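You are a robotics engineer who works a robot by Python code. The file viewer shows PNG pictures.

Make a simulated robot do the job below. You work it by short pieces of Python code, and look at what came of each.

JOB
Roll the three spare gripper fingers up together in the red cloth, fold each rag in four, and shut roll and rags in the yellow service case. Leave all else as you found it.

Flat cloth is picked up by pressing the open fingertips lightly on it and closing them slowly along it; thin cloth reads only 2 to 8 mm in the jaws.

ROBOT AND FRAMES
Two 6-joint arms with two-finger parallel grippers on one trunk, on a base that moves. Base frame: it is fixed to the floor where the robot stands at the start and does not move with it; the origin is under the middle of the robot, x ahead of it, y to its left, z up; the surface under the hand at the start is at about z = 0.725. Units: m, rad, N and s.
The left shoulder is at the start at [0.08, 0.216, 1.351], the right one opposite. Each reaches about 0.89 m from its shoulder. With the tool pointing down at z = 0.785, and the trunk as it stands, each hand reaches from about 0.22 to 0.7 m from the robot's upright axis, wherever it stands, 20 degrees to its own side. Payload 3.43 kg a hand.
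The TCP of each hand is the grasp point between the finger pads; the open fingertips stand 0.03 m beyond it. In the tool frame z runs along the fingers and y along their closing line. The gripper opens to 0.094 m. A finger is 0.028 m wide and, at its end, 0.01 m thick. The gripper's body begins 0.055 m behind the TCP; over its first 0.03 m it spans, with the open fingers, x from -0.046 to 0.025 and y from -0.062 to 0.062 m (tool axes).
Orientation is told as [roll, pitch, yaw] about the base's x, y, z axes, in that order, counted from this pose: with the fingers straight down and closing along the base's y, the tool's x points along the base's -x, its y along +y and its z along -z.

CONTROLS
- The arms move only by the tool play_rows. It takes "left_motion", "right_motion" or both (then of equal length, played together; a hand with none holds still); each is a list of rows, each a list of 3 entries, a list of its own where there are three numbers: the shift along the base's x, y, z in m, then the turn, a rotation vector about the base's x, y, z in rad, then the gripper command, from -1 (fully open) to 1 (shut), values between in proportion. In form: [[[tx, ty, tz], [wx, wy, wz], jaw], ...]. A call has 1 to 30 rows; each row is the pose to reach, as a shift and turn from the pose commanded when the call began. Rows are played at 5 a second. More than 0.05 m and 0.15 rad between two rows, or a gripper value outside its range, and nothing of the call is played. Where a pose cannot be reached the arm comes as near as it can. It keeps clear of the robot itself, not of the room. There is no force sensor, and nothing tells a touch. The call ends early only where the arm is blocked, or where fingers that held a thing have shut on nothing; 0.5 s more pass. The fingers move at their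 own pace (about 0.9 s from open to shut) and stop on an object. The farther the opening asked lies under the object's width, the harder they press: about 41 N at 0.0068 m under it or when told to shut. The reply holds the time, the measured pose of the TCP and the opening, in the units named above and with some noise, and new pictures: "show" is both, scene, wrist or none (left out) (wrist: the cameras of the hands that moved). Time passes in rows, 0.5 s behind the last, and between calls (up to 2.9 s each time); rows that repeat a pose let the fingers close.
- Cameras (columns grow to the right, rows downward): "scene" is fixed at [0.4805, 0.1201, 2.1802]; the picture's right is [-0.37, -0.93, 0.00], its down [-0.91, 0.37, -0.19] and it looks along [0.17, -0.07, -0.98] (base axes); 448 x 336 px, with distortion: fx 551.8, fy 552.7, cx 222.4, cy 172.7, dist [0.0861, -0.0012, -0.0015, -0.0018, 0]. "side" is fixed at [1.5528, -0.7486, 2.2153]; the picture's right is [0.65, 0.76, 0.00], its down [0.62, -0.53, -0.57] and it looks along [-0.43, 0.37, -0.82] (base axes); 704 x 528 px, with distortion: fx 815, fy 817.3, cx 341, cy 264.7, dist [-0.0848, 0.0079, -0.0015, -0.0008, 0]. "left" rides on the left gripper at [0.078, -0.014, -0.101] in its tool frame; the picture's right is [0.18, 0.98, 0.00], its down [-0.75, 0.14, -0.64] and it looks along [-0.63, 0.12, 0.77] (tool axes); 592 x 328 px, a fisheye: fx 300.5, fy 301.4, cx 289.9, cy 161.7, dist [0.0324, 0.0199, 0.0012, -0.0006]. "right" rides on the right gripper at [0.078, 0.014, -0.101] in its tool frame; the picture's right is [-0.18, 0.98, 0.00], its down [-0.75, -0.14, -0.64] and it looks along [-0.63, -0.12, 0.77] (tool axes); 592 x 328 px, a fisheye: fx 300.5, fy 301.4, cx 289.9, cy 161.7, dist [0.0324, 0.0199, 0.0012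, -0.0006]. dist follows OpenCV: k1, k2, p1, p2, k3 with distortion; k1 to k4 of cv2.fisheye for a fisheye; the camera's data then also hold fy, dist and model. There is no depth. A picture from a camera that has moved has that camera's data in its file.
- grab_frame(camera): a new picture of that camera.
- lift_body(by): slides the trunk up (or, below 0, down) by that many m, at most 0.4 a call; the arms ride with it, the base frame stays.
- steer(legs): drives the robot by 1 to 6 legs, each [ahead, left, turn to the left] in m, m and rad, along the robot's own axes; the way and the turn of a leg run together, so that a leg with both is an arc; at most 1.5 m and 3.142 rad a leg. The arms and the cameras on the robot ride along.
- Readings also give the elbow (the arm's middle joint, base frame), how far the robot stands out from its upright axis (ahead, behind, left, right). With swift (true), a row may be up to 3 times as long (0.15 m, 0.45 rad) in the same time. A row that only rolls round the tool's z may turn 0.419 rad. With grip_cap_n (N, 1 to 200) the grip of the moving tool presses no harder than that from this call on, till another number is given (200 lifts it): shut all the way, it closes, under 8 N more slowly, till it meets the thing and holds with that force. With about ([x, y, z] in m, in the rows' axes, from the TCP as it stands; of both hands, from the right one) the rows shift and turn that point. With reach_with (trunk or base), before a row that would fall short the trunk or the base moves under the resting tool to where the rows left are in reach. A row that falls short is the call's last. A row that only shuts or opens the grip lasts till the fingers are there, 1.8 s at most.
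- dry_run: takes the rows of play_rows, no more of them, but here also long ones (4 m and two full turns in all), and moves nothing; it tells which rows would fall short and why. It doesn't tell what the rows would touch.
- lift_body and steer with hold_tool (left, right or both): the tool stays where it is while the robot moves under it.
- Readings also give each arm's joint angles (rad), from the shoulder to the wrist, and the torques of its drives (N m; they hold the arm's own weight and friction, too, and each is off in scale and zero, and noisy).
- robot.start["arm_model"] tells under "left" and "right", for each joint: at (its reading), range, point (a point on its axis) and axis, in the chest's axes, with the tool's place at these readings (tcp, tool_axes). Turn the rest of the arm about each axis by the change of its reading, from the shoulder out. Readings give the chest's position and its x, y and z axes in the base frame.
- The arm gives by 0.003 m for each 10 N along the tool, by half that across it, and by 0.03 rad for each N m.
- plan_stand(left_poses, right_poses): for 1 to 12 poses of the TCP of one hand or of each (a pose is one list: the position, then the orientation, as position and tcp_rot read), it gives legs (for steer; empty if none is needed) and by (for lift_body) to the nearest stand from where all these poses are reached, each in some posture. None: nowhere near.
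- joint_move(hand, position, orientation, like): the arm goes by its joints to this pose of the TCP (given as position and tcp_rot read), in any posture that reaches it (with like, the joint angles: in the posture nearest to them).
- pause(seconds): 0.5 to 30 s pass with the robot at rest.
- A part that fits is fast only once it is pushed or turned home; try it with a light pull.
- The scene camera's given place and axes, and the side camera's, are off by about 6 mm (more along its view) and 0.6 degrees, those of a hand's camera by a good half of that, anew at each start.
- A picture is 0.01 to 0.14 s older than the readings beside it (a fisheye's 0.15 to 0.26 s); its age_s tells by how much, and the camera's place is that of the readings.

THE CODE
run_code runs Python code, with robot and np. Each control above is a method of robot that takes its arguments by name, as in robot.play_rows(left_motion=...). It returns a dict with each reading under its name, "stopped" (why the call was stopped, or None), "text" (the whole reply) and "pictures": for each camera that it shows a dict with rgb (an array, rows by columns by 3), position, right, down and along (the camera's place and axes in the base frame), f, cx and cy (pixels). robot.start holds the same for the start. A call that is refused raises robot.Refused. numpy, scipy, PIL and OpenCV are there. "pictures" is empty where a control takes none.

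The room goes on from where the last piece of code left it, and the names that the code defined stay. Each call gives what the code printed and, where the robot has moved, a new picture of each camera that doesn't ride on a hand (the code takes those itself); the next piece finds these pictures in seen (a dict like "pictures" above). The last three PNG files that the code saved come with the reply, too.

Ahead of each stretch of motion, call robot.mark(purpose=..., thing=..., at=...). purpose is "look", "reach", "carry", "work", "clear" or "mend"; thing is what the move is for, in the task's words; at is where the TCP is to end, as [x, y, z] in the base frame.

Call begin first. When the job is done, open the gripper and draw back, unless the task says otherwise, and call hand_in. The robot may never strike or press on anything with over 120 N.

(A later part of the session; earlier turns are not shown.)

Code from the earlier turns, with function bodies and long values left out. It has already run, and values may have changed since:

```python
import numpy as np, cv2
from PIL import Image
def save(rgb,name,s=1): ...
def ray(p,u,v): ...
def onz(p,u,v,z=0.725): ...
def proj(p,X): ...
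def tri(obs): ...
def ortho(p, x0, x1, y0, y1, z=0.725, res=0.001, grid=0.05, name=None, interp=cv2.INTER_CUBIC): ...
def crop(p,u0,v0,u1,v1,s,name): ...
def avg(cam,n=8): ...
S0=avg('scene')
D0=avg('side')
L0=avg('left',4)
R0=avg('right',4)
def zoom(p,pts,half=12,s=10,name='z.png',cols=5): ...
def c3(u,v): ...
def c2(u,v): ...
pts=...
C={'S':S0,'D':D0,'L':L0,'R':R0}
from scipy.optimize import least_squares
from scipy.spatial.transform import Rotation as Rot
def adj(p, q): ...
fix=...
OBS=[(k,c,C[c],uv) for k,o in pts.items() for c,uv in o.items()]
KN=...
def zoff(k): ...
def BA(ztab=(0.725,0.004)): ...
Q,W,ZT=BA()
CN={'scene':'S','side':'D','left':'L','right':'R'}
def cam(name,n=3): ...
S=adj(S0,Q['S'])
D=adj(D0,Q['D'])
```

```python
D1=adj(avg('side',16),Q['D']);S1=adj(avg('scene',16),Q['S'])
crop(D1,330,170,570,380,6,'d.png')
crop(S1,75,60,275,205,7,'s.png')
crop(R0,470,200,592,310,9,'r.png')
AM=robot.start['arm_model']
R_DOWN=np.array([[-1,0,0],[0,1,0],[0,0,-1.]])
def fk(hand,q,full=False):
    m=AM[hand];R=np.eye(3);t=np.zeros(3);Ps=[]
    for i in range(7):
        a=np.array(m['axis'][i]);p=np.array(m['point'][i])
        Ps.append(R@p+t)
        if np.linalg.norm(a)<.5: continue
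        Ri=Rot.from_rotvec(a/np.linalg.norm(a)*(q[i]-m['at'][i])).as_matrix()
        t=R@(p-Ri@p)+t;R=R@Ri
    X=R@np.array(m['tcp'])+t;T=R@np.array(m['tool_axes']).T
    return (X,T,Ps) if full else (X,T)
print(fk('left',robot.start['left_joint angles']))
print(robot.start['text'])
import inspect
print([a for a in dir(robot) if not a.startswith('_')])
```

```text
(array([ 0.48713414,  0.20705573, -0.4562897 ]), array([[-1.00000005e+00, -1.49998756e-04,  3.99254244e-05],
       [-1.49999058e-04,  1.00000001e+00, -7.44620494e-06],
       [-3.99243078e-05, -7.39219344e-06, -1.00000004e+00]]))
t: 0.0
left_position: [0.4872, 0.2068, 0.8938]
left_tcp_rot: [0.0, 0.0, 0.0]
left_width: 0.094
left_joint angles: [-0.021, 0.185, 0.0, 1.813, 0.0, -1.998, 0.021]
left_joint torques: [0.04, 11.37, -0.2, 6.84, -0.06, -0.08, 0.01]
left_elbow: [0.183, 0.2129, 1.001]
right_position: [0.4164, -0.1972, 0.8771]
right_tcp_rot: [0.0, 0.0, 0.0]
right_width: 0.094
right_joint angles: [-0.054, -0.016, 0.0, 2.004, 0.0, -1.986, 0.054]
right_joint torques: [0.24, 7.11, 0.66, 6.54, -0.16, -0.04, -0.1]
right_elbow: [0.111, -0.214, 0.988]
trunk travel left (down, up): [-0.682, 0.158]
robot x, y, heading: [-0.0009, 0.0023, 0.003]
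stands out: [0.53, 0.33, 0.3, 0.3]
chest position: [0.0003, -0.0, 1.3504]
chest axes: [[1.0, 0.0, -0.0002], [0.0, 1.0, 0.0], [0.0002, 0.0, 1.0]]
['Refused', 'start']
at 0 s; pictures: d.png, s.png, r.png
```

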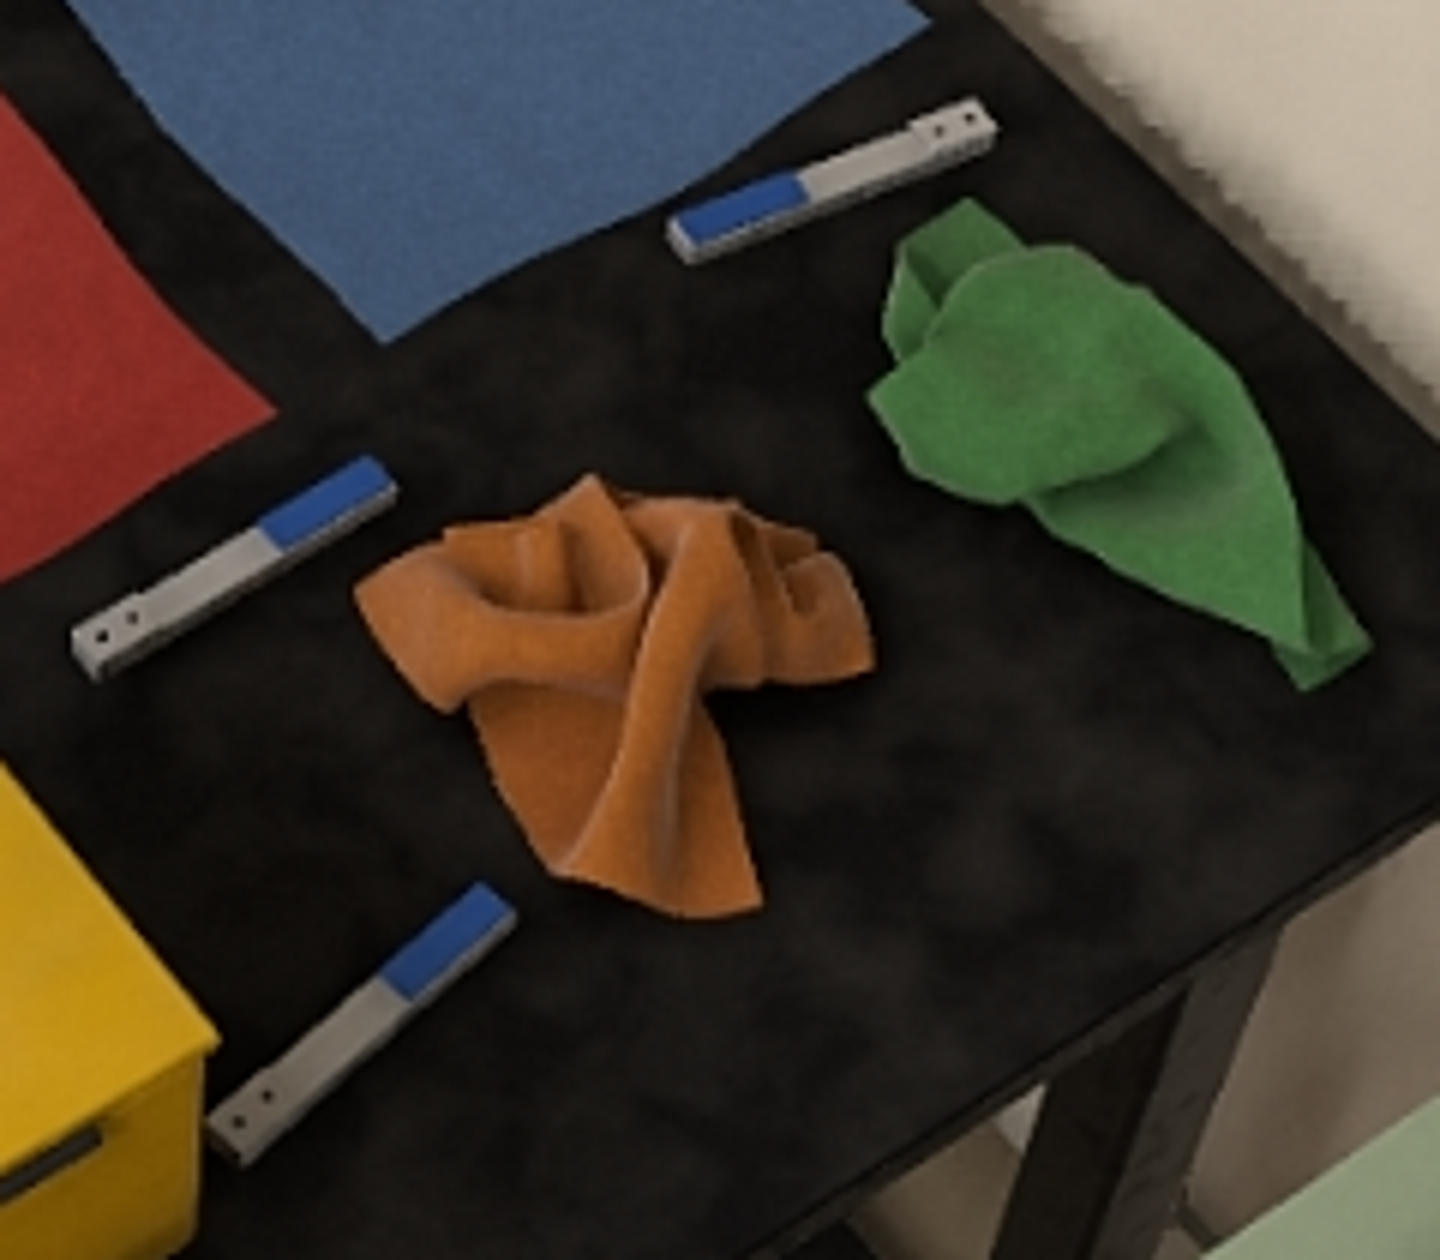

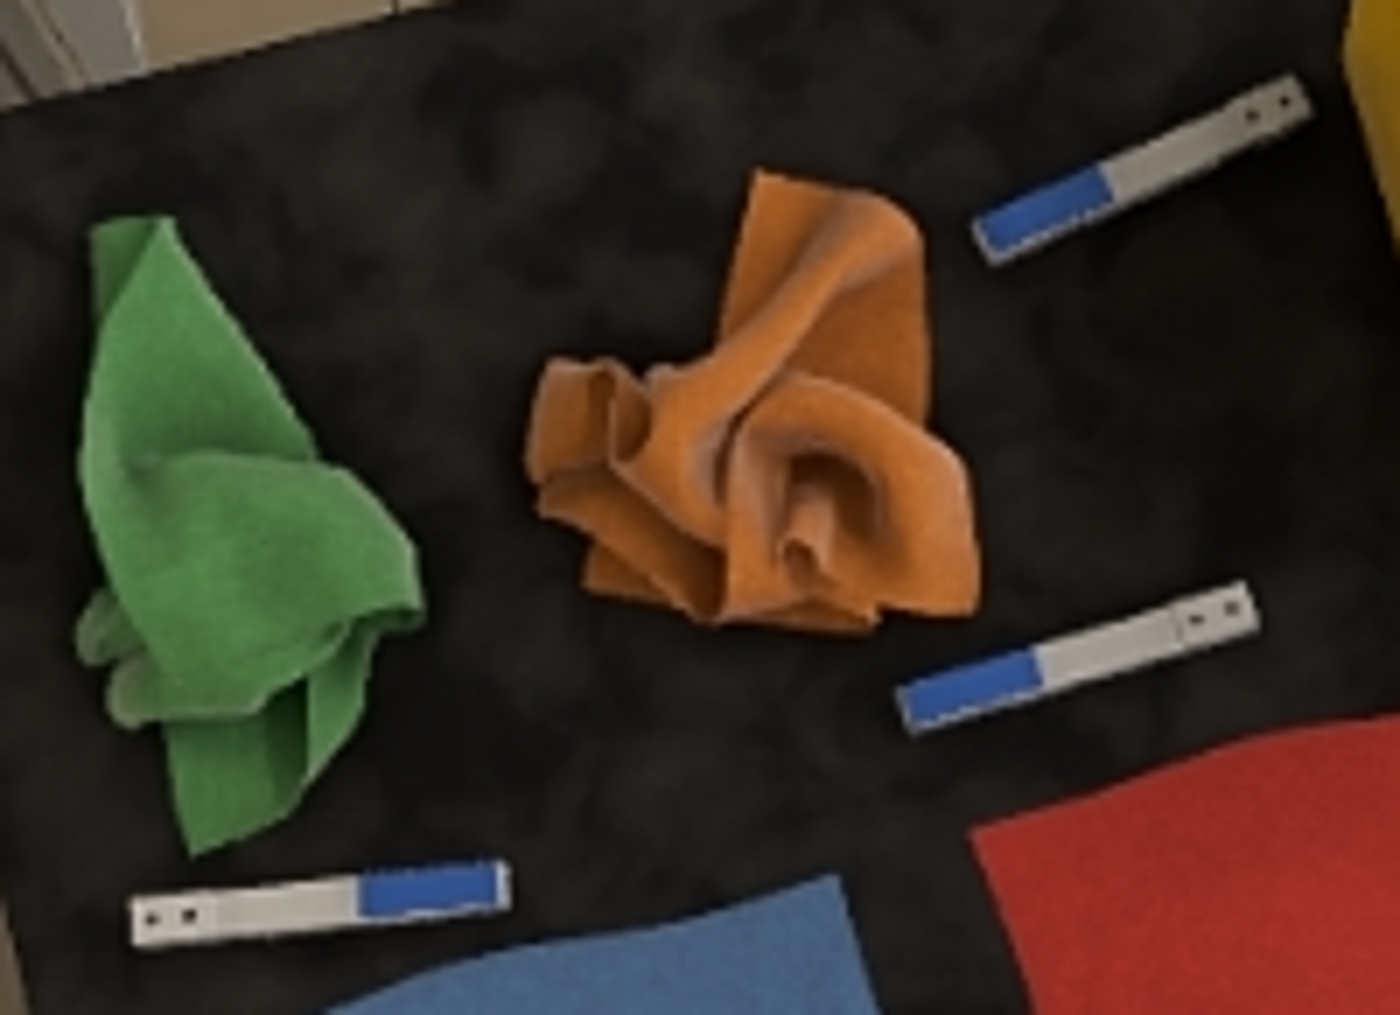

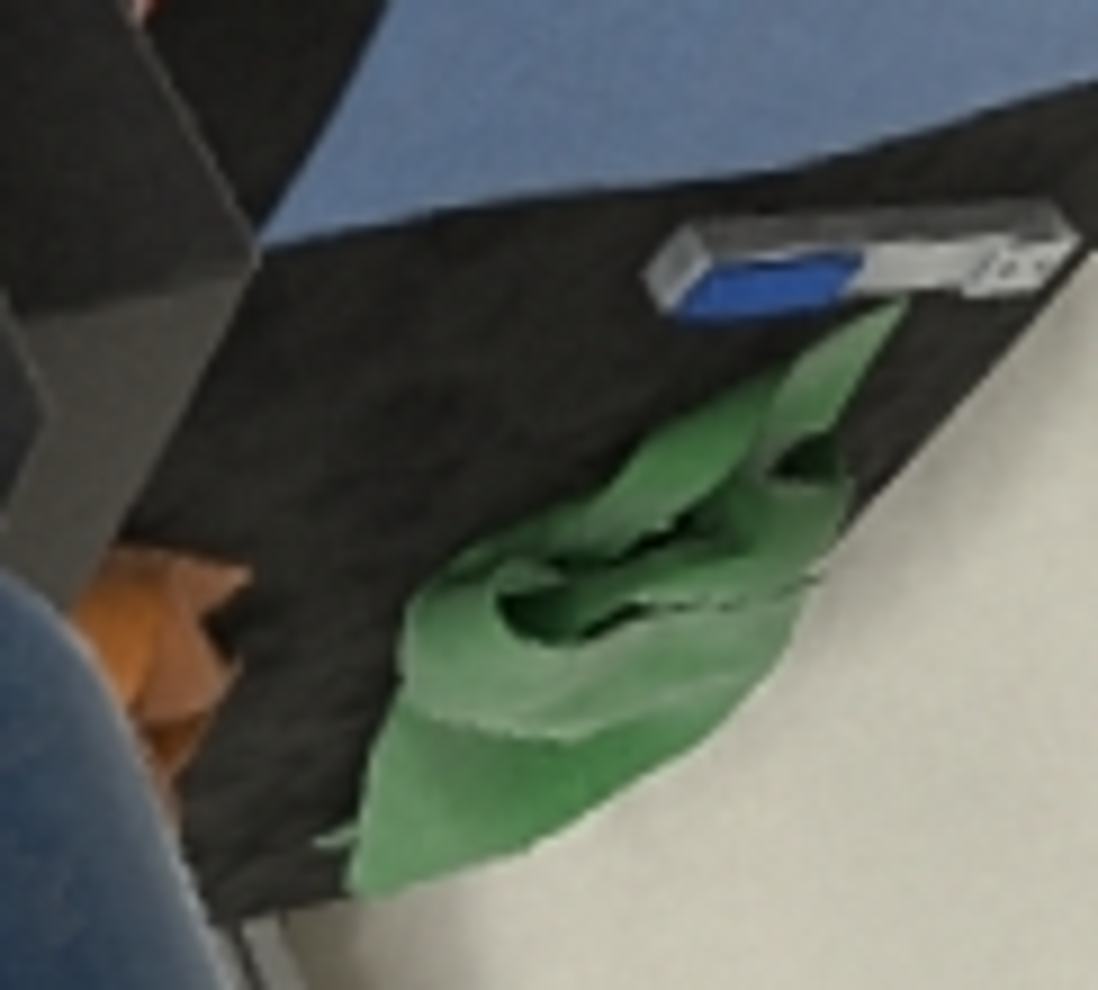

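```python
crop(D1,80,0,310,250,5,'d.png')
crop(S1,200,270,448,336,5,'s.png')
crop(R0,0,0,592,110,2.5,'r.png')
```

```text
at 0 s; pictures: d.png, s.png, r.png
```

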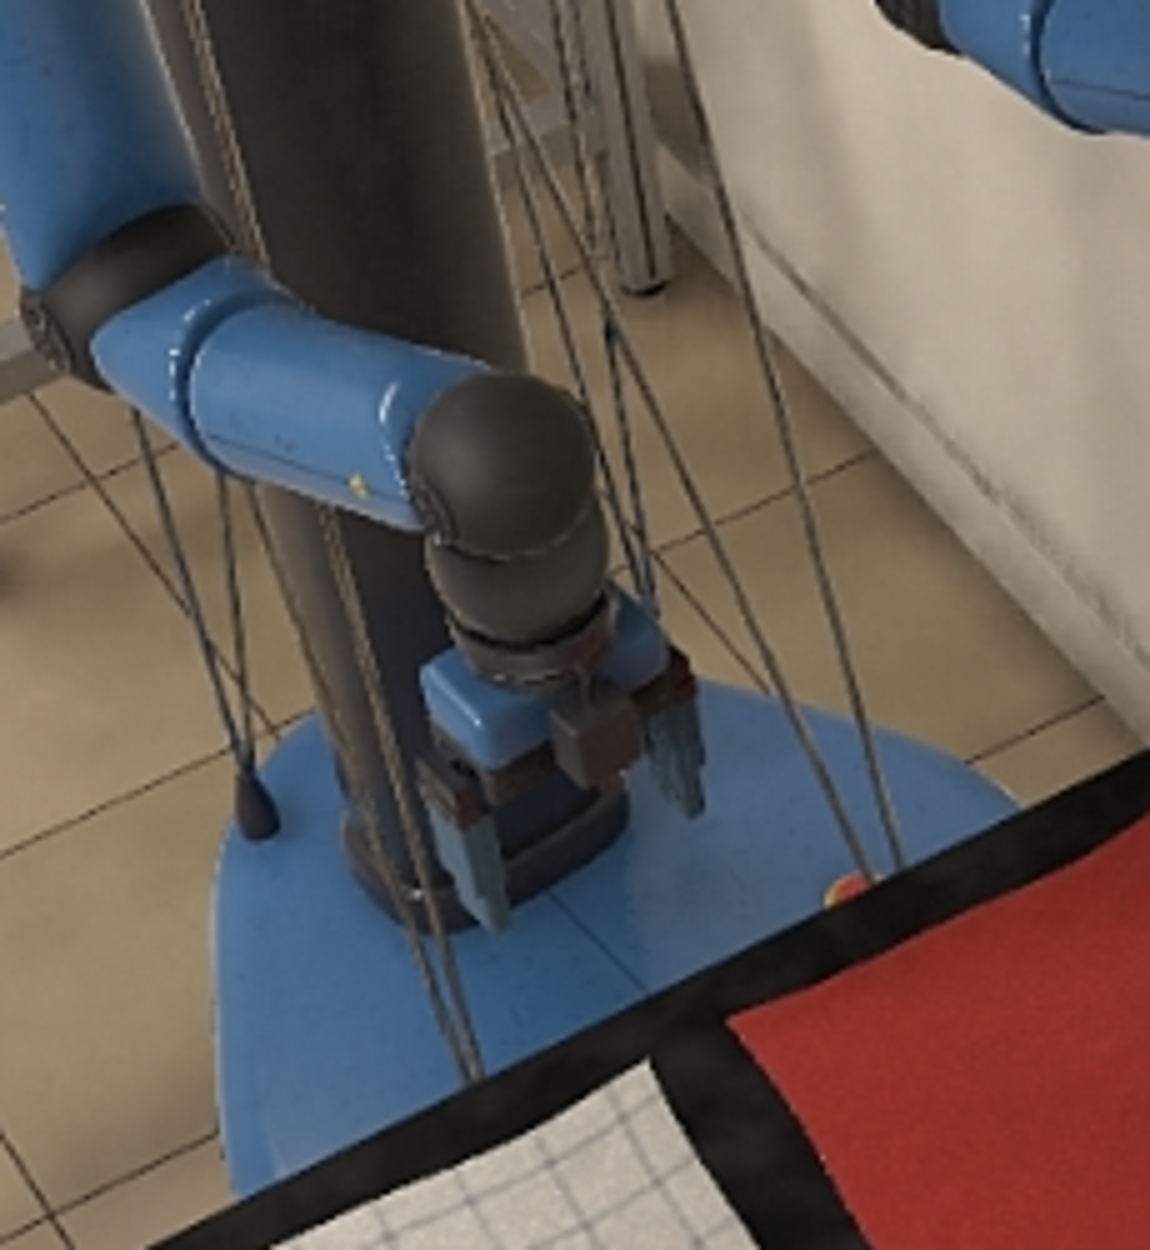

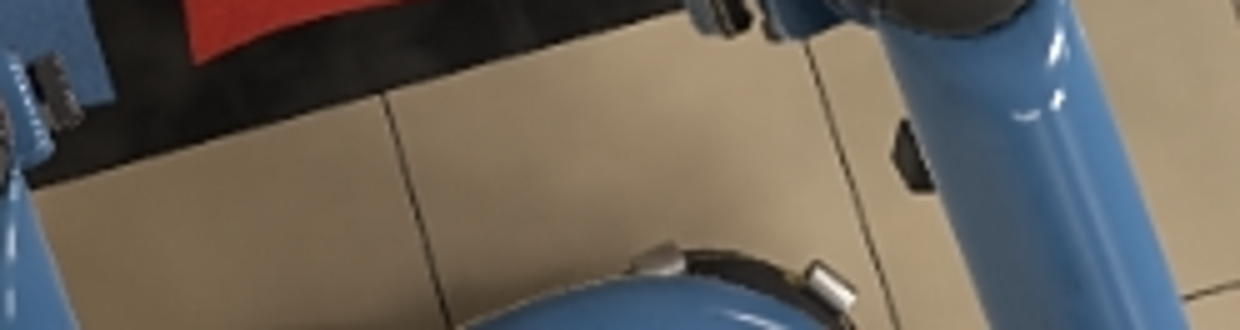

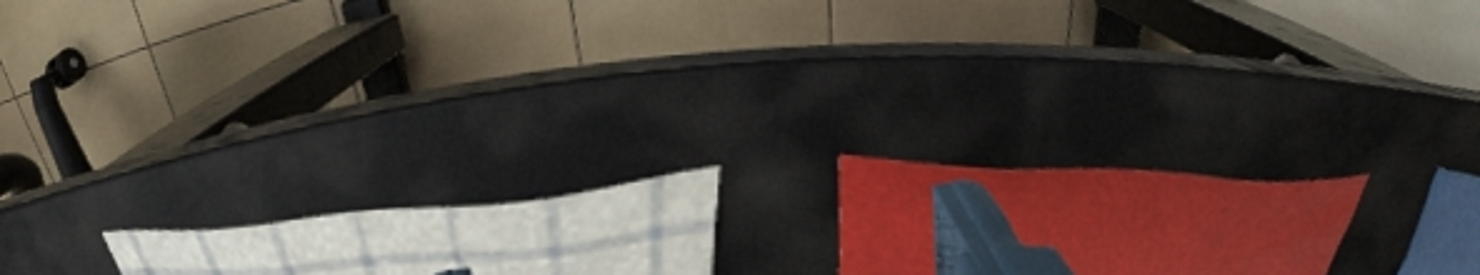

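```python
def dz(u,v): return (80+u/5-.4,v/5-.4)
def plane(p,a,b):
    o,d1=ray(p,*a);_,d2=ray(p,*b);n=np.cross(d1,d2);n/=np.linalg.norm(n);return n,n@o
FR=[plane(D1,dz(250,490),dz(468,1080)),plane(D1,dz(325,515),dz(480,1075))]
FL=[plane(D1,dz(480,30),dz(872,880)),plane(D1,dz(672,5),dz(901,862))]
for a in FR:
  for b in FL:
    out=[]
    for z in [0.2,0.35,0.5,0.7,1.0]:
        n1,c1=a;n2,c2_=b;n2=n2*np.array([1,-1,1])
        xy=np.linalg.solve([n1[:2],n2[:2]],[c1-n1[2]*z,c2_-n2[2]*z]);out.append(np.r_[xy,z].round(3).tolist())
    print(out)
for z in [0.15,.2,.25,.3]:
    print(z,'anchor',onz(D1,*dz(258,825),z).round(3),'collar',onz(D1,*dz(545,890),z).round(3),'rimS',onz(S1,200+610/5,270+272/5,z).round(3))
# table legs
R0a=adj(R0,Q['R'])
for uv in [(1100,20),(1138,20),(398,20),(360,5),(400,90),(1110,45)]:
    print(uv,onz(R0a,uv[0]/2.5,uv[1]/2.5,0.03).round(3))
def dd(u,v): return (330+u/6-.42,170+v/6-.42)
def ss(u,v): return (75+u/7-.43,60+v/7-.43)
F={'A_h1':(ss(152,918),dd(970,118)),'A_h2':(ss(189,915),dd(939,130)),'B_h1':(ss(1233,607),dd(101,636)),'B_h2':(ss(1196,620),dd(133,617)),'C_h1':(ss(1285,100),dd(238,1121)),'C_h2':(ss(1252,115),dd(267,1096)),
'A_pad':(ss(430,890),dd(740,207)),'B_pad':(ss(972,688),dd(325,503)),'C_pad':(ss(1047,208),dd(446,939))}
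FP={}
for k,(a,b) in F.items():
    FP[k],e=tri([(S1,*a),(D1,*b)]);print(k,FP[k].round(4),e)
ortho(D1,0.75,1.0,-0.22,0.38,z=0.739,res=0.0004,grid=0.02,name='o2.png');ortho(S1,0.75,1.0,-0.22,0.38,z=0.739,res=0.0004,grid=0.02,name='o1.png');
```

```text
[[0.138, -0.153, 0.2], [0.073, -0.142, 0.35], [0.008, -0.131, 0.5], [-0.078, -0.116, 0.7], [-0.208, -0.093, 1.0]]
[[0.143, -0.155, 0.2], [0.111, -0.154, 0.35], [0.079, -0.154, 0.5], [0.036, -0.153, 0.7], [-0.028, -0.152, 1.0]]
[[0.134, -0.155, 0.2], [0.086, -0.138, 0.35], [0.039, -0.12, 0.5], [-0.023, -0.098, 0.7], [-0.118, -0.063, 1.0]]
[[0.139, -0.157, 0.2], [0.119, -0.151, 0.35], [0.099, -0.144, 0.5], [0.072, -0.136, 0.7], [0.031, -0.123, 1.0]]
0.15 anchor [-0.339 -0.072  0.15 ] collar [-0.161  0.045  0.15 ] rimS [ 0.223 -0.154  0.15 ]
0.2 anchor [-0.293 -0.088  0.2  ] collar [-0.12   0.026  0.2  ] rimS [ 0.23  -0.147  0.2  ]
0.25 anchor [-0.248 -0.104  0.25 ] collar [-0.079  0.006  0.25 ] rimS [ 0.236 -0.14   0.25 ]
0.3 anchor [-0.202 -0.121  0.3  ] collar [-0.037 -0.013  0.3  ] rimS [ 0.243 -0.134  0.3  ]
(1100, 20) [0.574 0.272 0.03 ]
(1138, 20) [0.577 0.328 0.03 ]
(398, 20) [ 0.415 -0.619  0.03 ]
(360, 5) [ 0.379 -0.663  0.03 ]
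(400, 90) [ 0.505 -0.651  0.03 ]
(1110, 45) [0.609 0.287 0.03 ]
A_h1 [0.8258 0.3441 0.7413] [0.0002, 0.0002]
A_h2 [0.8218 0.3309 0.7406] [0.0001, 0.0001]
B_h1 [ 0.7896 -0.0793  0.7411] [0.0, 0.0]
B_h2 [ 0.7903 -0.0644  0.7399] [0.0, 0.0]
C_h1 [ 0.972  -0.1746  0.7404] [0.0, 0.0]
C_h2 [ 0.9711 -0.1603  0.74  ] [0.0001, 0.0001]
A_pad [0.798  0.2436 0.7397] [0.0004, 0.0004]
B_pad [0.797 0.025 0.738] [0.0001, 0.0001]
C_pad [ 0.9651 -0.0712  0.7402] [0.0003, 0.0003]
at 0 s; pictures: o2.png, o1.png
```

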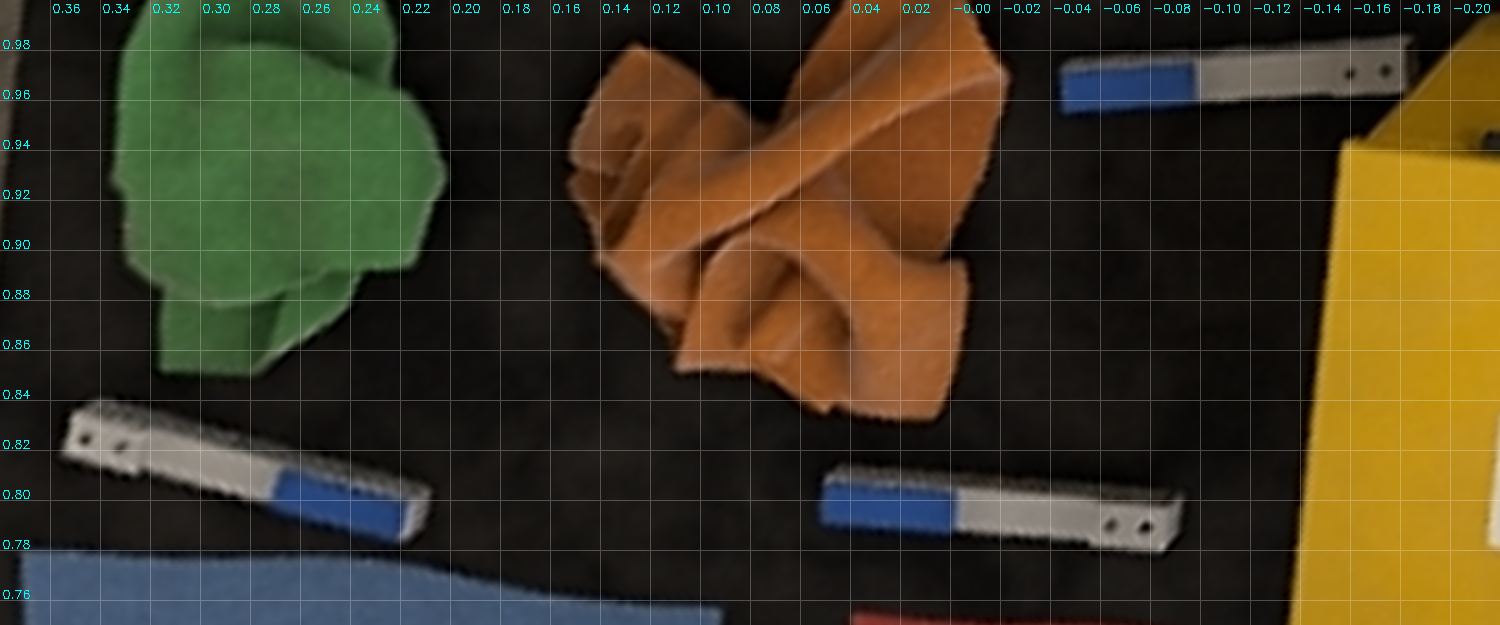

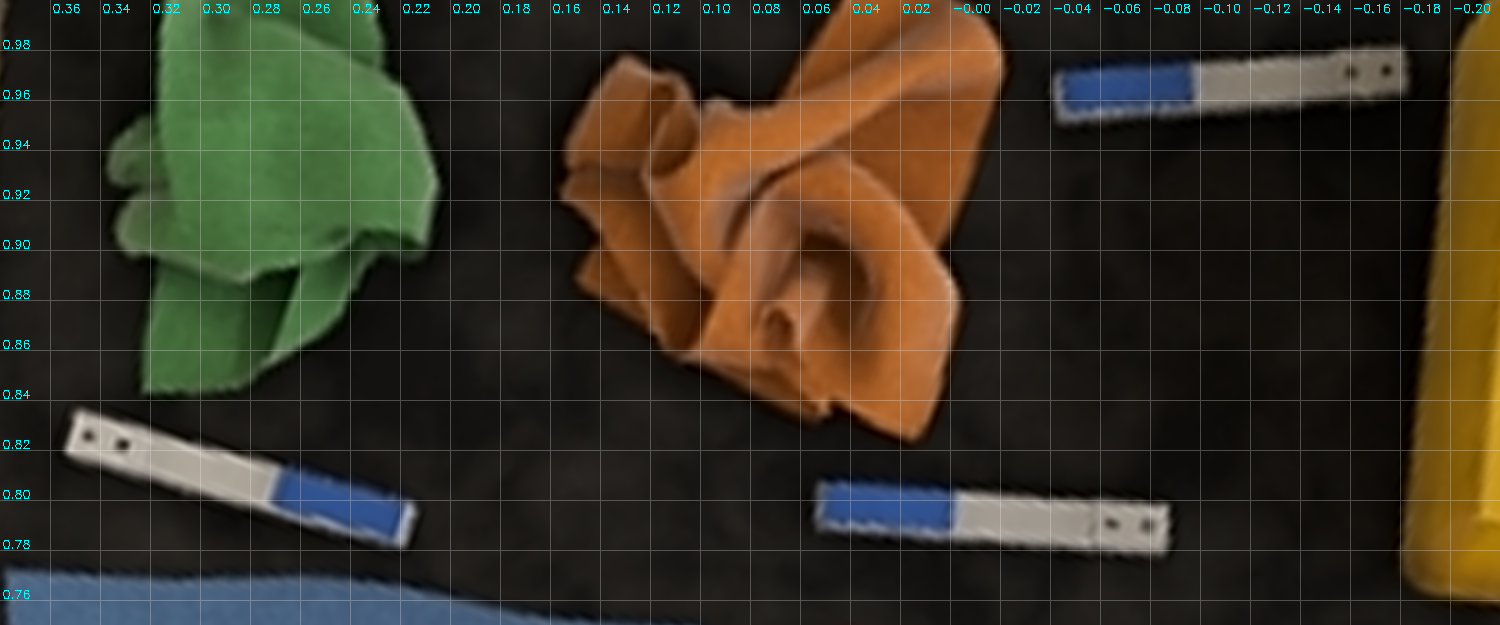

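```python
lib=r'''
TH=np.radians(-6.3)
RT=Rot.from_euler('z',TH).as_matrix()      # table frame -> base frame
def B(p): return np.asarray(p,float)@RT.T
def T(p): return np.asarray(p,float)@RT
def ori(yaw=0,pu=0,pv=0):
    """table-frame tool axes. yaw deg; pu: fingers point toward +u by deg; pv: toward +v"""
    return (Rot.from_rotvec(np.radians([pv,-pu,0]))*Rot.from_euler('z',yaw,degrees=True)).as_matrix()@R_DOWN
def jaw(w): return float(np.clip(1-2*w/0.094,-1,1))
def onzT(p,u,v,z=None): return T(onz(p,u,v,ZT+.002 if z is None else z))
def triT(obs):
    X,e=tri(obs);return T(X),e
def tcam(p):
    o=dict(p)
    for k in('position','right','down','along'): o[k]=T(p[k])
    return o
def top(p,u0=0.4,u1=1.12,v0=-0.5,v1=0.5,z=None,res=0.0008,grid=0.05,name='top.png'):
    return ortho(tcam(p),u0,u1,v0,v1,z=ZT+.002 if z is None else z,res=res,grid=grid,name=name)
def ik(hand,X,Rm,q0=None):
    """X,Rm in the chest frame"""
    m=AM[hand];idx=[0,1,3,4,5,6];lo=np.array([m['range'][i][0] for i in idx]);hi=np.array([m['range'][i][1] for i in idx])
    def full(x): q=np.zeros(7);q[idx]=x;return q
    def f(x):
        P_,R_=fk(hand,full(x));return np.r_[P_-X,0.2*Rot.from_matrix(R_@Rm.T).as_rotvec()]
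    sg=1 if hand=='left' else -1
    if q0 is None:
        Wc=X-0.205*Rm[:,2];ya=np.arctan2(Wc[1]-sg*0.2156,Wc[0]-0.08)
        yt=np.arctan2(Rm[1,1],Rm[0,1])-np.pi/2;yt=(yt+np.pi)%(2*np.pi)-np.pi
        starts=[[sg*ya,0.3,1.4,0,-1.4,s] for s in(sg*(yt-ya),0)]
    else: starts=[np.array(q0)[idx]]
    best=None
    for s in starts:
        r=least_squares(f,np.clip(s,lo+1e-3,hi-1e-3),bounds=(lo,hi),max_nfev=60)
        if best is None or r.cost<best.cost: best=r
        if best.cost<1e-9: break
    return full(best.x),float(np.sqrt(2*best.cost))
def ikT(hand,X,Rm,stand,q0=None):
    """stand = (u,v,heading in table frame deg,chest z)"""
    Rb=Rot.from_euler('z',stand[2],degrees=True).as_matrix();o=np.array([stand[0],stand[1],stand[3]])
    q,e=ik(hand,Rb.T@(np.array(X)-o),Rb.T@Rm,q0)
    Ps=fk(hand,q,True)[2]
    return q,e,Rb@Ps[3]+o,Rb@Ps[5]+o
'''
exec(lib)
for k in W: print(k,T(W[k]).round(3))
for k in FP: print(k,T(FP[k]).round(4))
# wall: skirting top line & floor line in side picture
for uv in [dz(760,250),dz(1110,630)]: print('skirt',[T(onz(D1,*uv,z)).round(3) for z in(0.08,0.1)])
for uv in [dz(765,325),dz(1140,740)]: print('floor',T(onz(D1,*uv,0)).round(3))
for uv in [(1100,20),(1138,20),(398,20),(400,90),(1110,45)]: print('foot',T(onz(R0a,uv[0]/2.5,uv[1]/2.5,0.03)).round(3))
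tests=[('C','left',[.974,-.006,.757],ori(-80)),('C+','left',[.974,-.006,.82],ori(-80)),('Cr','right',[.974,-.006,.757],ori(-80)),('A','left',[.773,.371,.757],ori(-99)),('B','right',[.79,.07,.757],ori(93)),
('nearL','left',[.47,.09,.755],ori(-90)),('nearR','right',[.47,-.07,.755],ori(90)),('apexL','left',[.58,.09,.93],ori(-90)),('case','right',[.93,-.26,.77],ori(0)),('orange','left',[1.0,.14,.757],ori(-90,15))]
for st in [(.25,0,0,1.35),(.25,0,0,1.25),(.27,0,0,1.2),(.29,0,0,1.25),(.29,0,0,1.2)]:
    print(st)
    for n,h,X,Rm in tests:
        q,e,el,wr=ikT(h,X,Rm,st);print('  ',n,round(e,4),q.round(2),el.round(2))
```

```text
blue_fl [0.728 0.463 0.728]
blue_fr [0.735 0.181 0.727]
blue_nl [0.443 0.459 0.727]
blue_nr [0.451 0.178 0.728]
chk_fr [ 0.727 -0.45   0.727]
chk_nl [ 0.454 -0.15   0.728]
chk_nr [ 0.442 -0.433  0.727]
lid_fl [ 1.01  -0.096  0.865]
lid_fr [ 1.011 -0.434  0.864]
lid_nl [ 0.781 -0.098  0.865]
lid_nr [ 0.78  -0.435  0.861]
red_fl [0.739 0.128 0.727]
red_fr [ 0.736 -0.115  0.727]
red_nl [0.457 0.134 0.728]
red_nr [ 0.454 -0.109  0.727]
tab_fl [1.117 0.488 0.725]
tab_l [ 0.76  -0.226  0.863]
tab_nl [0.418 0.487 0.725]
tab_r [ 0.759 -0.305  0.861]
A_h1 [0.783  0.4327 0.7413]
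A_h2 [0.7806 0.419  0.7406]
B_h1 [0.7936 0.0078 0.7411]
B_h2 [0.7926 0.0227 0.7399]
C_h1 [ 0.9853 -0.0669  0.7404]
C_h2 [ 0.9828 -0.0528  0.74  ]
A_pad [0.7664 0.3297 0.7397]
B_pad [0.7894 0.1123 0.738 ]
C_pad [0.9671 0.0352 0.7402]
skirt [array([-0.727,  0.505,  0.08 ]), array([-0.705,  0.495,  0.1  ])]
skirt [array([-0.216,  0.507,  0.08 ]), array([-0.198,  0.497,  0.1  ])]
floor [-0.732  0.503  0.   ]
floor [-0.176  0.505  0.   ]
foot [0.541 0.333 0.03 ]
foot [0.537 0.389 0.03 ]
foot [ 0.48 -0.57  0.03]
foot [ 0.573 -0.592  0.03 ]
foot [0.574 0.352 0.03 ]
(0.25, 0, 0, 1.35)
   C 0.0778 [-0.33  0.91  0.    0.22  0.   -0.9  -1.07] [0.62 0.11 1.16]
   C+ 0.0534 [-0.33  1.    0.    0.22  0.   -1.05 -1.07] [0.64 0.11 1.19]
   Cr 0.0751 [-0.31  0.91  0.    0.22  0.   -0.91  1.71] [ 0.62 -0.12  1.16]
   A 0.0 [ 0.34  0.34  0.    1.16 -0.   -1.5  -2.07] [0.48 0.27 1.02]
   B 0.0 [-0.56  0.63  0.    0.67  0.   -1.31 -1.07] [ 0.54 -0.09  1.08]
   nearL 0.0 [-0.73 -0.46  0.    1.99  0.   -1.53 -0.84] [0.23 0.3  1.01]
   nearR 0.0 [-0.8  -0.42  0.    1.97  0.   -1.55 -0.77] [ 0.25 -0.3   1.  ]
   apexL 0.0255 [-0.47 -0.2   0.    2.31  0.   -2.01 -1.11] [0.3  0.23 0.99]
   case 0.0192 [ 0.07  0.9   0.    0.22  0.   -1.06 -0.07] [ 0.64 -0.24  1.15]
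   orange 0.0445 [-0.12  0.88  0.    0.22 -0.04 -0.72 -1.43] [0.63 0.18 1.15]
(0.25, 0, 0, 1.25)
   C 0.0413 [-0.33  1.05  0.    0.22  0.   -1.13 -1.07] [0.64 0.11 1.1 ]
   C+ 0.0243 [-0.33  1.14  0.    0.22  0.   -1.28 -1.07] [0.66 0.1  1.13]
   Cr 0.0386 [-0.31  1.05  0.    0.22  0.   -1.14  1.71] [ 0.65 -0.11  1.1 ]
   A 0.0 [ 0.34  0.33  0.    1.49 -0.   -1.82 -2.07] [0.47 0.27 0.92]
   B 0.0 [-0.56  0.55  0.    1.14  0.   -1.69 -1.07] [ 0.52 -0.1   0.96]
   nearL 0.0 [-0.73 -0.46  0.    2.31  0.   -1.85 -0.84] [0.23 0.3  0.91]
   nearR 0.0 [-0.8  -0.42  0.    2.28  0.   -1.86 -0.77] [ 0.25 -0.3   0.9 ]
   apexL 0.0782 [-0.46 -0.23  0.    2.57  0.   -2.01 -1.11] [0.29 0.24 0.89]
   case 0.0 [ 0.07  0.8   0.    0.73  0.   -1.53 -0.07] [ 0.62 -0.24  1.02]
   orange 0.0035 [-0.12  1.02  0.    0.22 -0.04 -0.97 -1.43] [0.66 0.18 1.09]
(0.27, 0, 0, 1.2)
   C 0.0145 [-0.34  1.12  0.    0.22  0.   -1.29 -1.06] [0.67 0.1  1.08]
   C+ 0.0009 [-0.34  1.21  0.    0.22  0.   -1.42 -1.06] [0.68 0.1  1.11]
   Cr 0.0117 [-0.32  1.12  0.    0.22  0.   -1.3   1.72] [ 0.67 -0.11  1.07]
   A 0.0 [ 0.35  0.31  0.    1.68 -0.   -1.99 -2.08] [0.49 0.27 0.87]
   B 0.0 [-0.58  0.51  0.    1.36  0.   -1.87 -1.05] [ 0.53 -0.1   0.9 ]
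   nearL 0.0 [-0.81 -0.47  0.    2.47  0.   -2.01 -0.76] [0.26 0.31 0.86]
   nearR 0.0025 [-0.88 -0.43  0.    2.44  0.   -2.01 -0.69] [ 0.28 -0.31  0.85]
   apexL 0.1124 [-0.5  -0.19  0.    2.57  0.   -2.01 -1.07] [0.32 0.23 0.84]
   case 0.0 [ 0.08  0.71  0.    1.06  0.   -1.77 -0.08] [ 0.61 -0.24  0.95]
   orange 0.0 [-0.13  0.79  0.    0.85 -0.03 -1.38 -1.44] [0.63 0.18 0.97]
(0.29, 0, 0, 1.25)
   C 0.0156 [-0.35  1.04  0.    0.22  0.   -1.21 -1.04] [0.68 0.1  1.1 ]
   C+ 0.0 [-0.35  1.06  0.    0.37  0.   -1.43 -1.04] [0.68 0.1  1.11]
   Cr 0.0128 [-0.33  1.04  0.    0.22  0.   -1.21  1.73] [ 0.68 -0.11  1.1 ]
   A 0.0 [ 0.37  0.23  0.    1.64 -0.   -1.86 -2.1 ] [0.48 0.26 0.91]
   B 0.0 [-0.6   0.44  0.    1.31  0.   -1.76 -1.03] [ 0.53 -0.11  0.94]
   nearL 0.0 [-0.9  -0.55  0.    2.35  0.   -1.81 -0.67] [0.27 0.34 0.92]
   nearR 0.0 [-0.97 -0.5   0.    2.33  0.   -1.83 -0.6 ] [ 0.29 -0.33  0.91]
   apexL 0.0792 [-0.54 -0.29  0.    2.57  0.   -2.01 -1.03] [0.31 0.25 0.89]
   case 0.0 [ 0.08  0.63  0.    1.05  0.   -1.68 -0.08] [ 0.61 -0.23  0.98]
   orange 0.0 [-0.13  0.72  0.    0.83 -0.04 -1.28 -1.44] [0.63 0.18 1.  ]
(0.29, 0, 0, 1.2)
   C 0.0017 [-0.35  1.11  0.    0.22  0.   -1.33 -1.04] [0.69 0.1  1.07]
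   C+ 0.0 [-0.35  0.99  0.    0.66  0.   -1.66 -1.04] [0.67 0.1  1.03]
   Cr 0.0 [-0.33  1.05  0.    0.35  0.   -1.4   1.73] [ 0.68 -0.11  1.05]
   A 0.0011 [ 0.37  0.26  0.    1.75 -0.   -2.01 -2.1 ] [0.49 0.26 0.86]
   B 0.0 [-0.6   0.47  0.    1.44  0.   -1.9  -1.03] [ 0.53 -0.11  0.89]
   nearL 0.0 [-0.9  -0.51  0.    2.5   0.   -1.99 -0.67] [0.28 0.33 0.87]
   nearR 0.0004 [-0.97 -0.46  0.    2.47  0.   -2.01 -0.6 ] [ 0.3  -0.32  0.86]
   apexL 0.1168 [-0.54 -0.22  0.    2.57  0.   -2.01 -1.03] [0.33 0.24 0.84]
   case 0.0 [ 0.08  0.64  0.    1.19  0.   -1.83 -0.08] [ 0.61 -0.23  0.93]
   orange 0.0 [-0.13  0.7   0.    1.01 -0.03 -1.45 -1.44] [0.63 0.18 0.95]
at 0 s; pictures: none, as the robot has not moved
```

```python
lib2=r'''
from scipy.interpolate import PchipInterpolator, CubicHermiteSpline
LAST={'r':robot.start};H={}
def meas(hand,r=None):
    r=r or LAST['r']
    Rm=RT.T@Rot.from_euler('xyz',r[hand+'_tcp_rot']).as_matrix()@R_DOWN
    X=T(r[hand+'_position']);z=Rm[:,2]
    ax=np.cross([0,0,-1.],z);s=np.linalg.norm(ax);an=np.arctan2(s,-z[2]);rv=ax/max(s,1e-9)*an
    Ry=Rot.from_rotvec(-rv).as_matrix()@Rm@R_DOWN.T
    yaw=np.degrees(np.arctan2(Ry[1,0],Ry[0,0]))
    if hand in H: yaw+=360*round((H[hand][3]-yaw)/360)
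    tip=X+0.03*z
    return np.array([tip[0],tip[1],tip[2]-ZT,yaw,-np.degrees(rv[1]),np.degrees(rv[0]),r[hand+'_width']])
def sync(*hands):
    for h in hands or('left','right'):
        m=meas(h)
        if h in H: m[6]=H[h][6]
        H[h]=m
def pose(s):
    Rm=ori(*s[3:6]);return np.array([s[0],s[1],s[2]+ZT])-0.03*Rm[:,2],Rm
def stand():
    r=LAST['r'];c=T(r['chest position']);ax=T(r['chest axes'][0]);return (c[0],c[1],np.degrees(np.arctan2(ax[1],ax[0])),c[2])
def show(hs=('left','right')):
    r=LAST['r']
    for h in hs:
        m=meas(h);print(h,'meas',np.r_[m[:3].round(4),m[3:6].round(1),m[6]].tolist(),'err mm',((m-H[h])[:3]*1000).round(1),'tq',r[h+'_joint torques'])
    print('t',r['t'],'stand',np.round(stand(),3),'stopped',r['stopped'])
KEY=dict(u=0,v=1,h=2,yaw=3,pu=4,pv=5,w=6)
def K(n,**k): return (n,k)
def traj(s0,keys,ease=True):
    ts=[0];S_=[np.array(s0,float)]
    for n,k in keys:
        s=S_[-1].copy()
        for a,b in k.items():
            if a[0]=='d': s[KEY[a[1:]]]+=b
            else: s[KEY[a]]=b
        ts.append(ts[-1]+n);S_.append(s)
    ts=np.array(ts,float);S_=np.array(S_)
    d=PchipInterpolator(ts,S_).derivative()(ts)
    if ease:
        d[0]=0.5*(S_[1]-S_[0])/(ts[1]-ts[0]);d[-1]=0.3*(S_[-1]-S_[-2])/(ts[-1]-ts[-2])
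    return CubicHermiteSpline(ts,S_,d)(np.arange(1,ts[-1]+1))
def rows_of(s0,tr):
    X0,R0_=pose(s0);out=[]
    for s in tr:
        X,Rm=pose(s)
        out.append([B(X-X0).tolist(),B(Rot.from_matrix(Rm@R0_.T).as_rotvec()).tolist(),jaw(s[6])])
    return out
def steps(s0,tr):
    ps=[pose(s) for s in [s0]+list(tr)]
    return max(np.linalg.norm(a[0]-b[0]) for a,b in zip(ps,ps[1:])),max(Rot.from_matrix(a[1]@b[1].T).magnitude() for a,b in zip(ps,ps[1:]))
def plan(left=None,right=None,start=None):
    tr={}
    for h,k in(('left',left),('right',right)):
        if k is not None: tr[h]=k if isinstance(k,np.ndarray) else traj((start or H)[h],k)
    n=max(len(t) for t in tr.values())
    for h in tr: tr[h]=np.vstack([tr[h]]+[tr[h][-1:]]*(n-len(tr[h])))
    return tr,n
def check(left=None,right=None,st=None,start=None,verbose=True):
    tr,n=plan(left,right,start);st=st or stand();ok=True
    for h in tr:
        a,b=steps((start or H)[h],tr[h]);q=None if start else LAST['r'][h+'_joint angles'];es=[];qs=[];els=[]
        for s in tr[h]:
            q,e,el,wr=ikT(h,*pose(s),st,q);es.append(e);qs.append(q);els.append(el)
        qs=np.array(qs);els=np.array(els)
        bad=[i for i,e in enumerate(es) if e>0.0015]
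        ok&=(a<=0.0495 and b<=0.149 and not bad)
        if verbose: print(h,'rows',n,'step %.3f %.3f'%(a,b),'unreach',bad,round(max(es),4),'elbowq %.2f..%.2f'%(qs[:,3].min(),qs[:,3].max()),'wristq %.2f'%qs[:,5].min(),'roll %.2f..%.2f'%(qs[:,6].min(),qs[:,6].max()),'elbow zmin %.2f vmax %.2f'%(els[:,2].min(),els[:,1].max()))
    return ok
def go(left=None,right=None,force=False,**kw):
    tr,n=plan(left,right)
    if not force and not check(left,right,verbose=False):
        check(left,right);raise RuntimeError('plan not ok')
    i=0
    while i<n:
        j=min(n,i+30)
        r=robot.play_rows(**{h+'_motion':rows_of(H[h],tr[h][i:j]) for h in tr},**kw)
        LAST['r']=r
        for h in tr: H[h]=tr[h][j-1].copy()
        if r['stopped']:
            print('STOPPED',r['stopped']);print(r['text']);show(tr.keys());sync(*tr.keys());raise RuntimeError('stopped')
        i=j
    show(tr.keys());return r
def mark(purpose,thing,u,v,h):
    robot.mark(purpose=purpose,thing=thing,at=B([u,v,h+ZT+0.03]).round(3).tolist())
def trunk(z,**kw):
    r=robot.lift_body(by=float(z-stand()[3]),**kw);LAST['r']=r;sync();show();return r
def drive(u,v,hd=0,**kw):
    s=stand();d=Rot.from_euler('z',-s[2],degrees=True).apply([u-s[0],v-s[1],0])[:2];th=np.radians(hd-s[2])
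    if abs(th)>1e-4:
        V=np.array([[np.sin(th),-(1-np.cos(th))],[1-np.cos(th),np.sin(th)]])/th;d=np.linalg.solve(V,d)
    r=robot.steer(legs=[[float(d[0]),float(d[1]),float(th)]],**kw);LAST['r']=r;sync();show();return r
'''
exec(lib2)
sync();show()
mark('reach','spare gripper fingers',0.757,0.2,0.138)
r=drive(0.27,-0.01,0)
print(r['text'])
```

```text
left meas [0.4616, 0.259, 0.1384, 6.3, -0.0, 0.0, 0.094] err mm [0. 0. 0.] tq [0.04, 11.37, -0.2, 6.84, -0.06, -0.08, 0.01]
right meas [0.4355, -0.1503, 0.1217, 6.3, -0.0, 0.0, 0.094] err mm [0. 0. 0.] tq [0.24, 7.11, 0.66, 6.54, -0.16, -0.04, -0.1]
t 0.0 stand [0.   0.   6.3  1.35] stopped None
left meas [0.7616, 0.1978, 0.1388, -0.0, -0.0, 0.0, 0.094] err mm [0. 0. 0.] tq [-0.29, 10.84, 0.29, 7.05, 0.01, 0.04, -0.02]
right meas [0.6906, -0.2065, 0.1222, -0.0, 0.1, -0.0, 0.094] err mm [0. 0. 0.] tq [0.19, 6.57, 0.69, 6.72, -0.22, 0.03, -0.1]
t 3.1 stand [ 0.274 -0.009 -0.021  1.35 ] stopped None
t: 3.1
left_position: [0.7787, 0.113, 0.8942]
left_tcp_rot: [0.0, 0.0, -0.11]
left_width: 0.094
left_joint angles: [-0.021, 0.185, 0.0, 1.813, 0.0, -1.998, 0.021]
left_joint torques: [-0.29, 10.84, 0.29, 7.05, 0.01, 0.04, -0.02]
left_elbow: [0.478, 0.153, 1.001]
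right_position: [0.6637, -0.281, 0.8776]
right_tcp_rot: [0.0, -0.002, -0.11]
right_width: 0.094
right_joint angles: [-0.054, -0.016, 0.0, 2.004, 0.0, -1.988, 0.054]
right_joint torques: [0.19, 6.57, 0.69, 6.72, -0.22, 0.03, -0.1]
right_elbow: [0.359, -0.264, 0.988]
trunk travel left (down, up): [-0.682, 0.158]
robot x, y, heading: [0.2751, -0.0433, -0.108]
stands out: [0.53, 0.38, 0.33, 0.33]
chest position: [0.2715, -0.039, 1.3504]
chest axes: [[0.9939, -0.1101, 0.0008], [0.1101, 0.9939, -0.0001], [-0.0008, 0.0002, 1.0]]
at 3 s; pictures: scene, side
```

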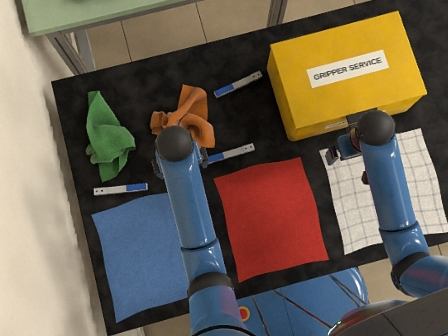

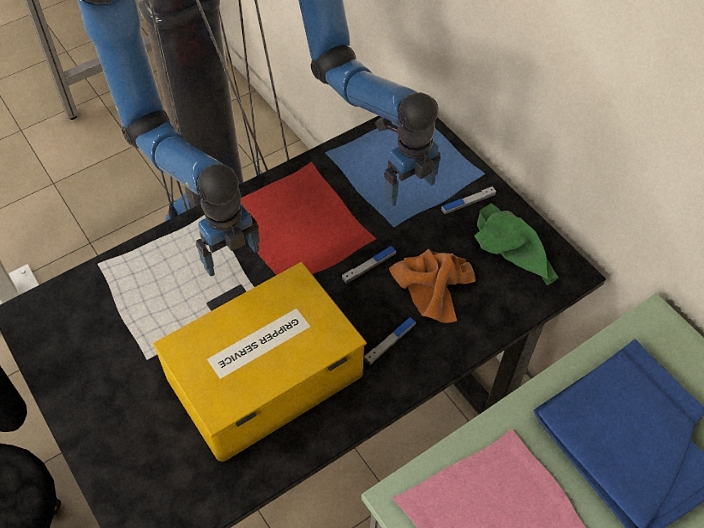

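```python
L1=avg('left',4);R1=avg('right',4)
save(L1['rgb'],'left.png',2.4);save(R1['rgb'],'right.png',2.4)
top(adj(L1,Q['L']),0.65,1.12,-0.15,0.5,res=0.0005,name='t.png');
```

```text
at 3 s; pictures: left.png, right.png, t.png
```

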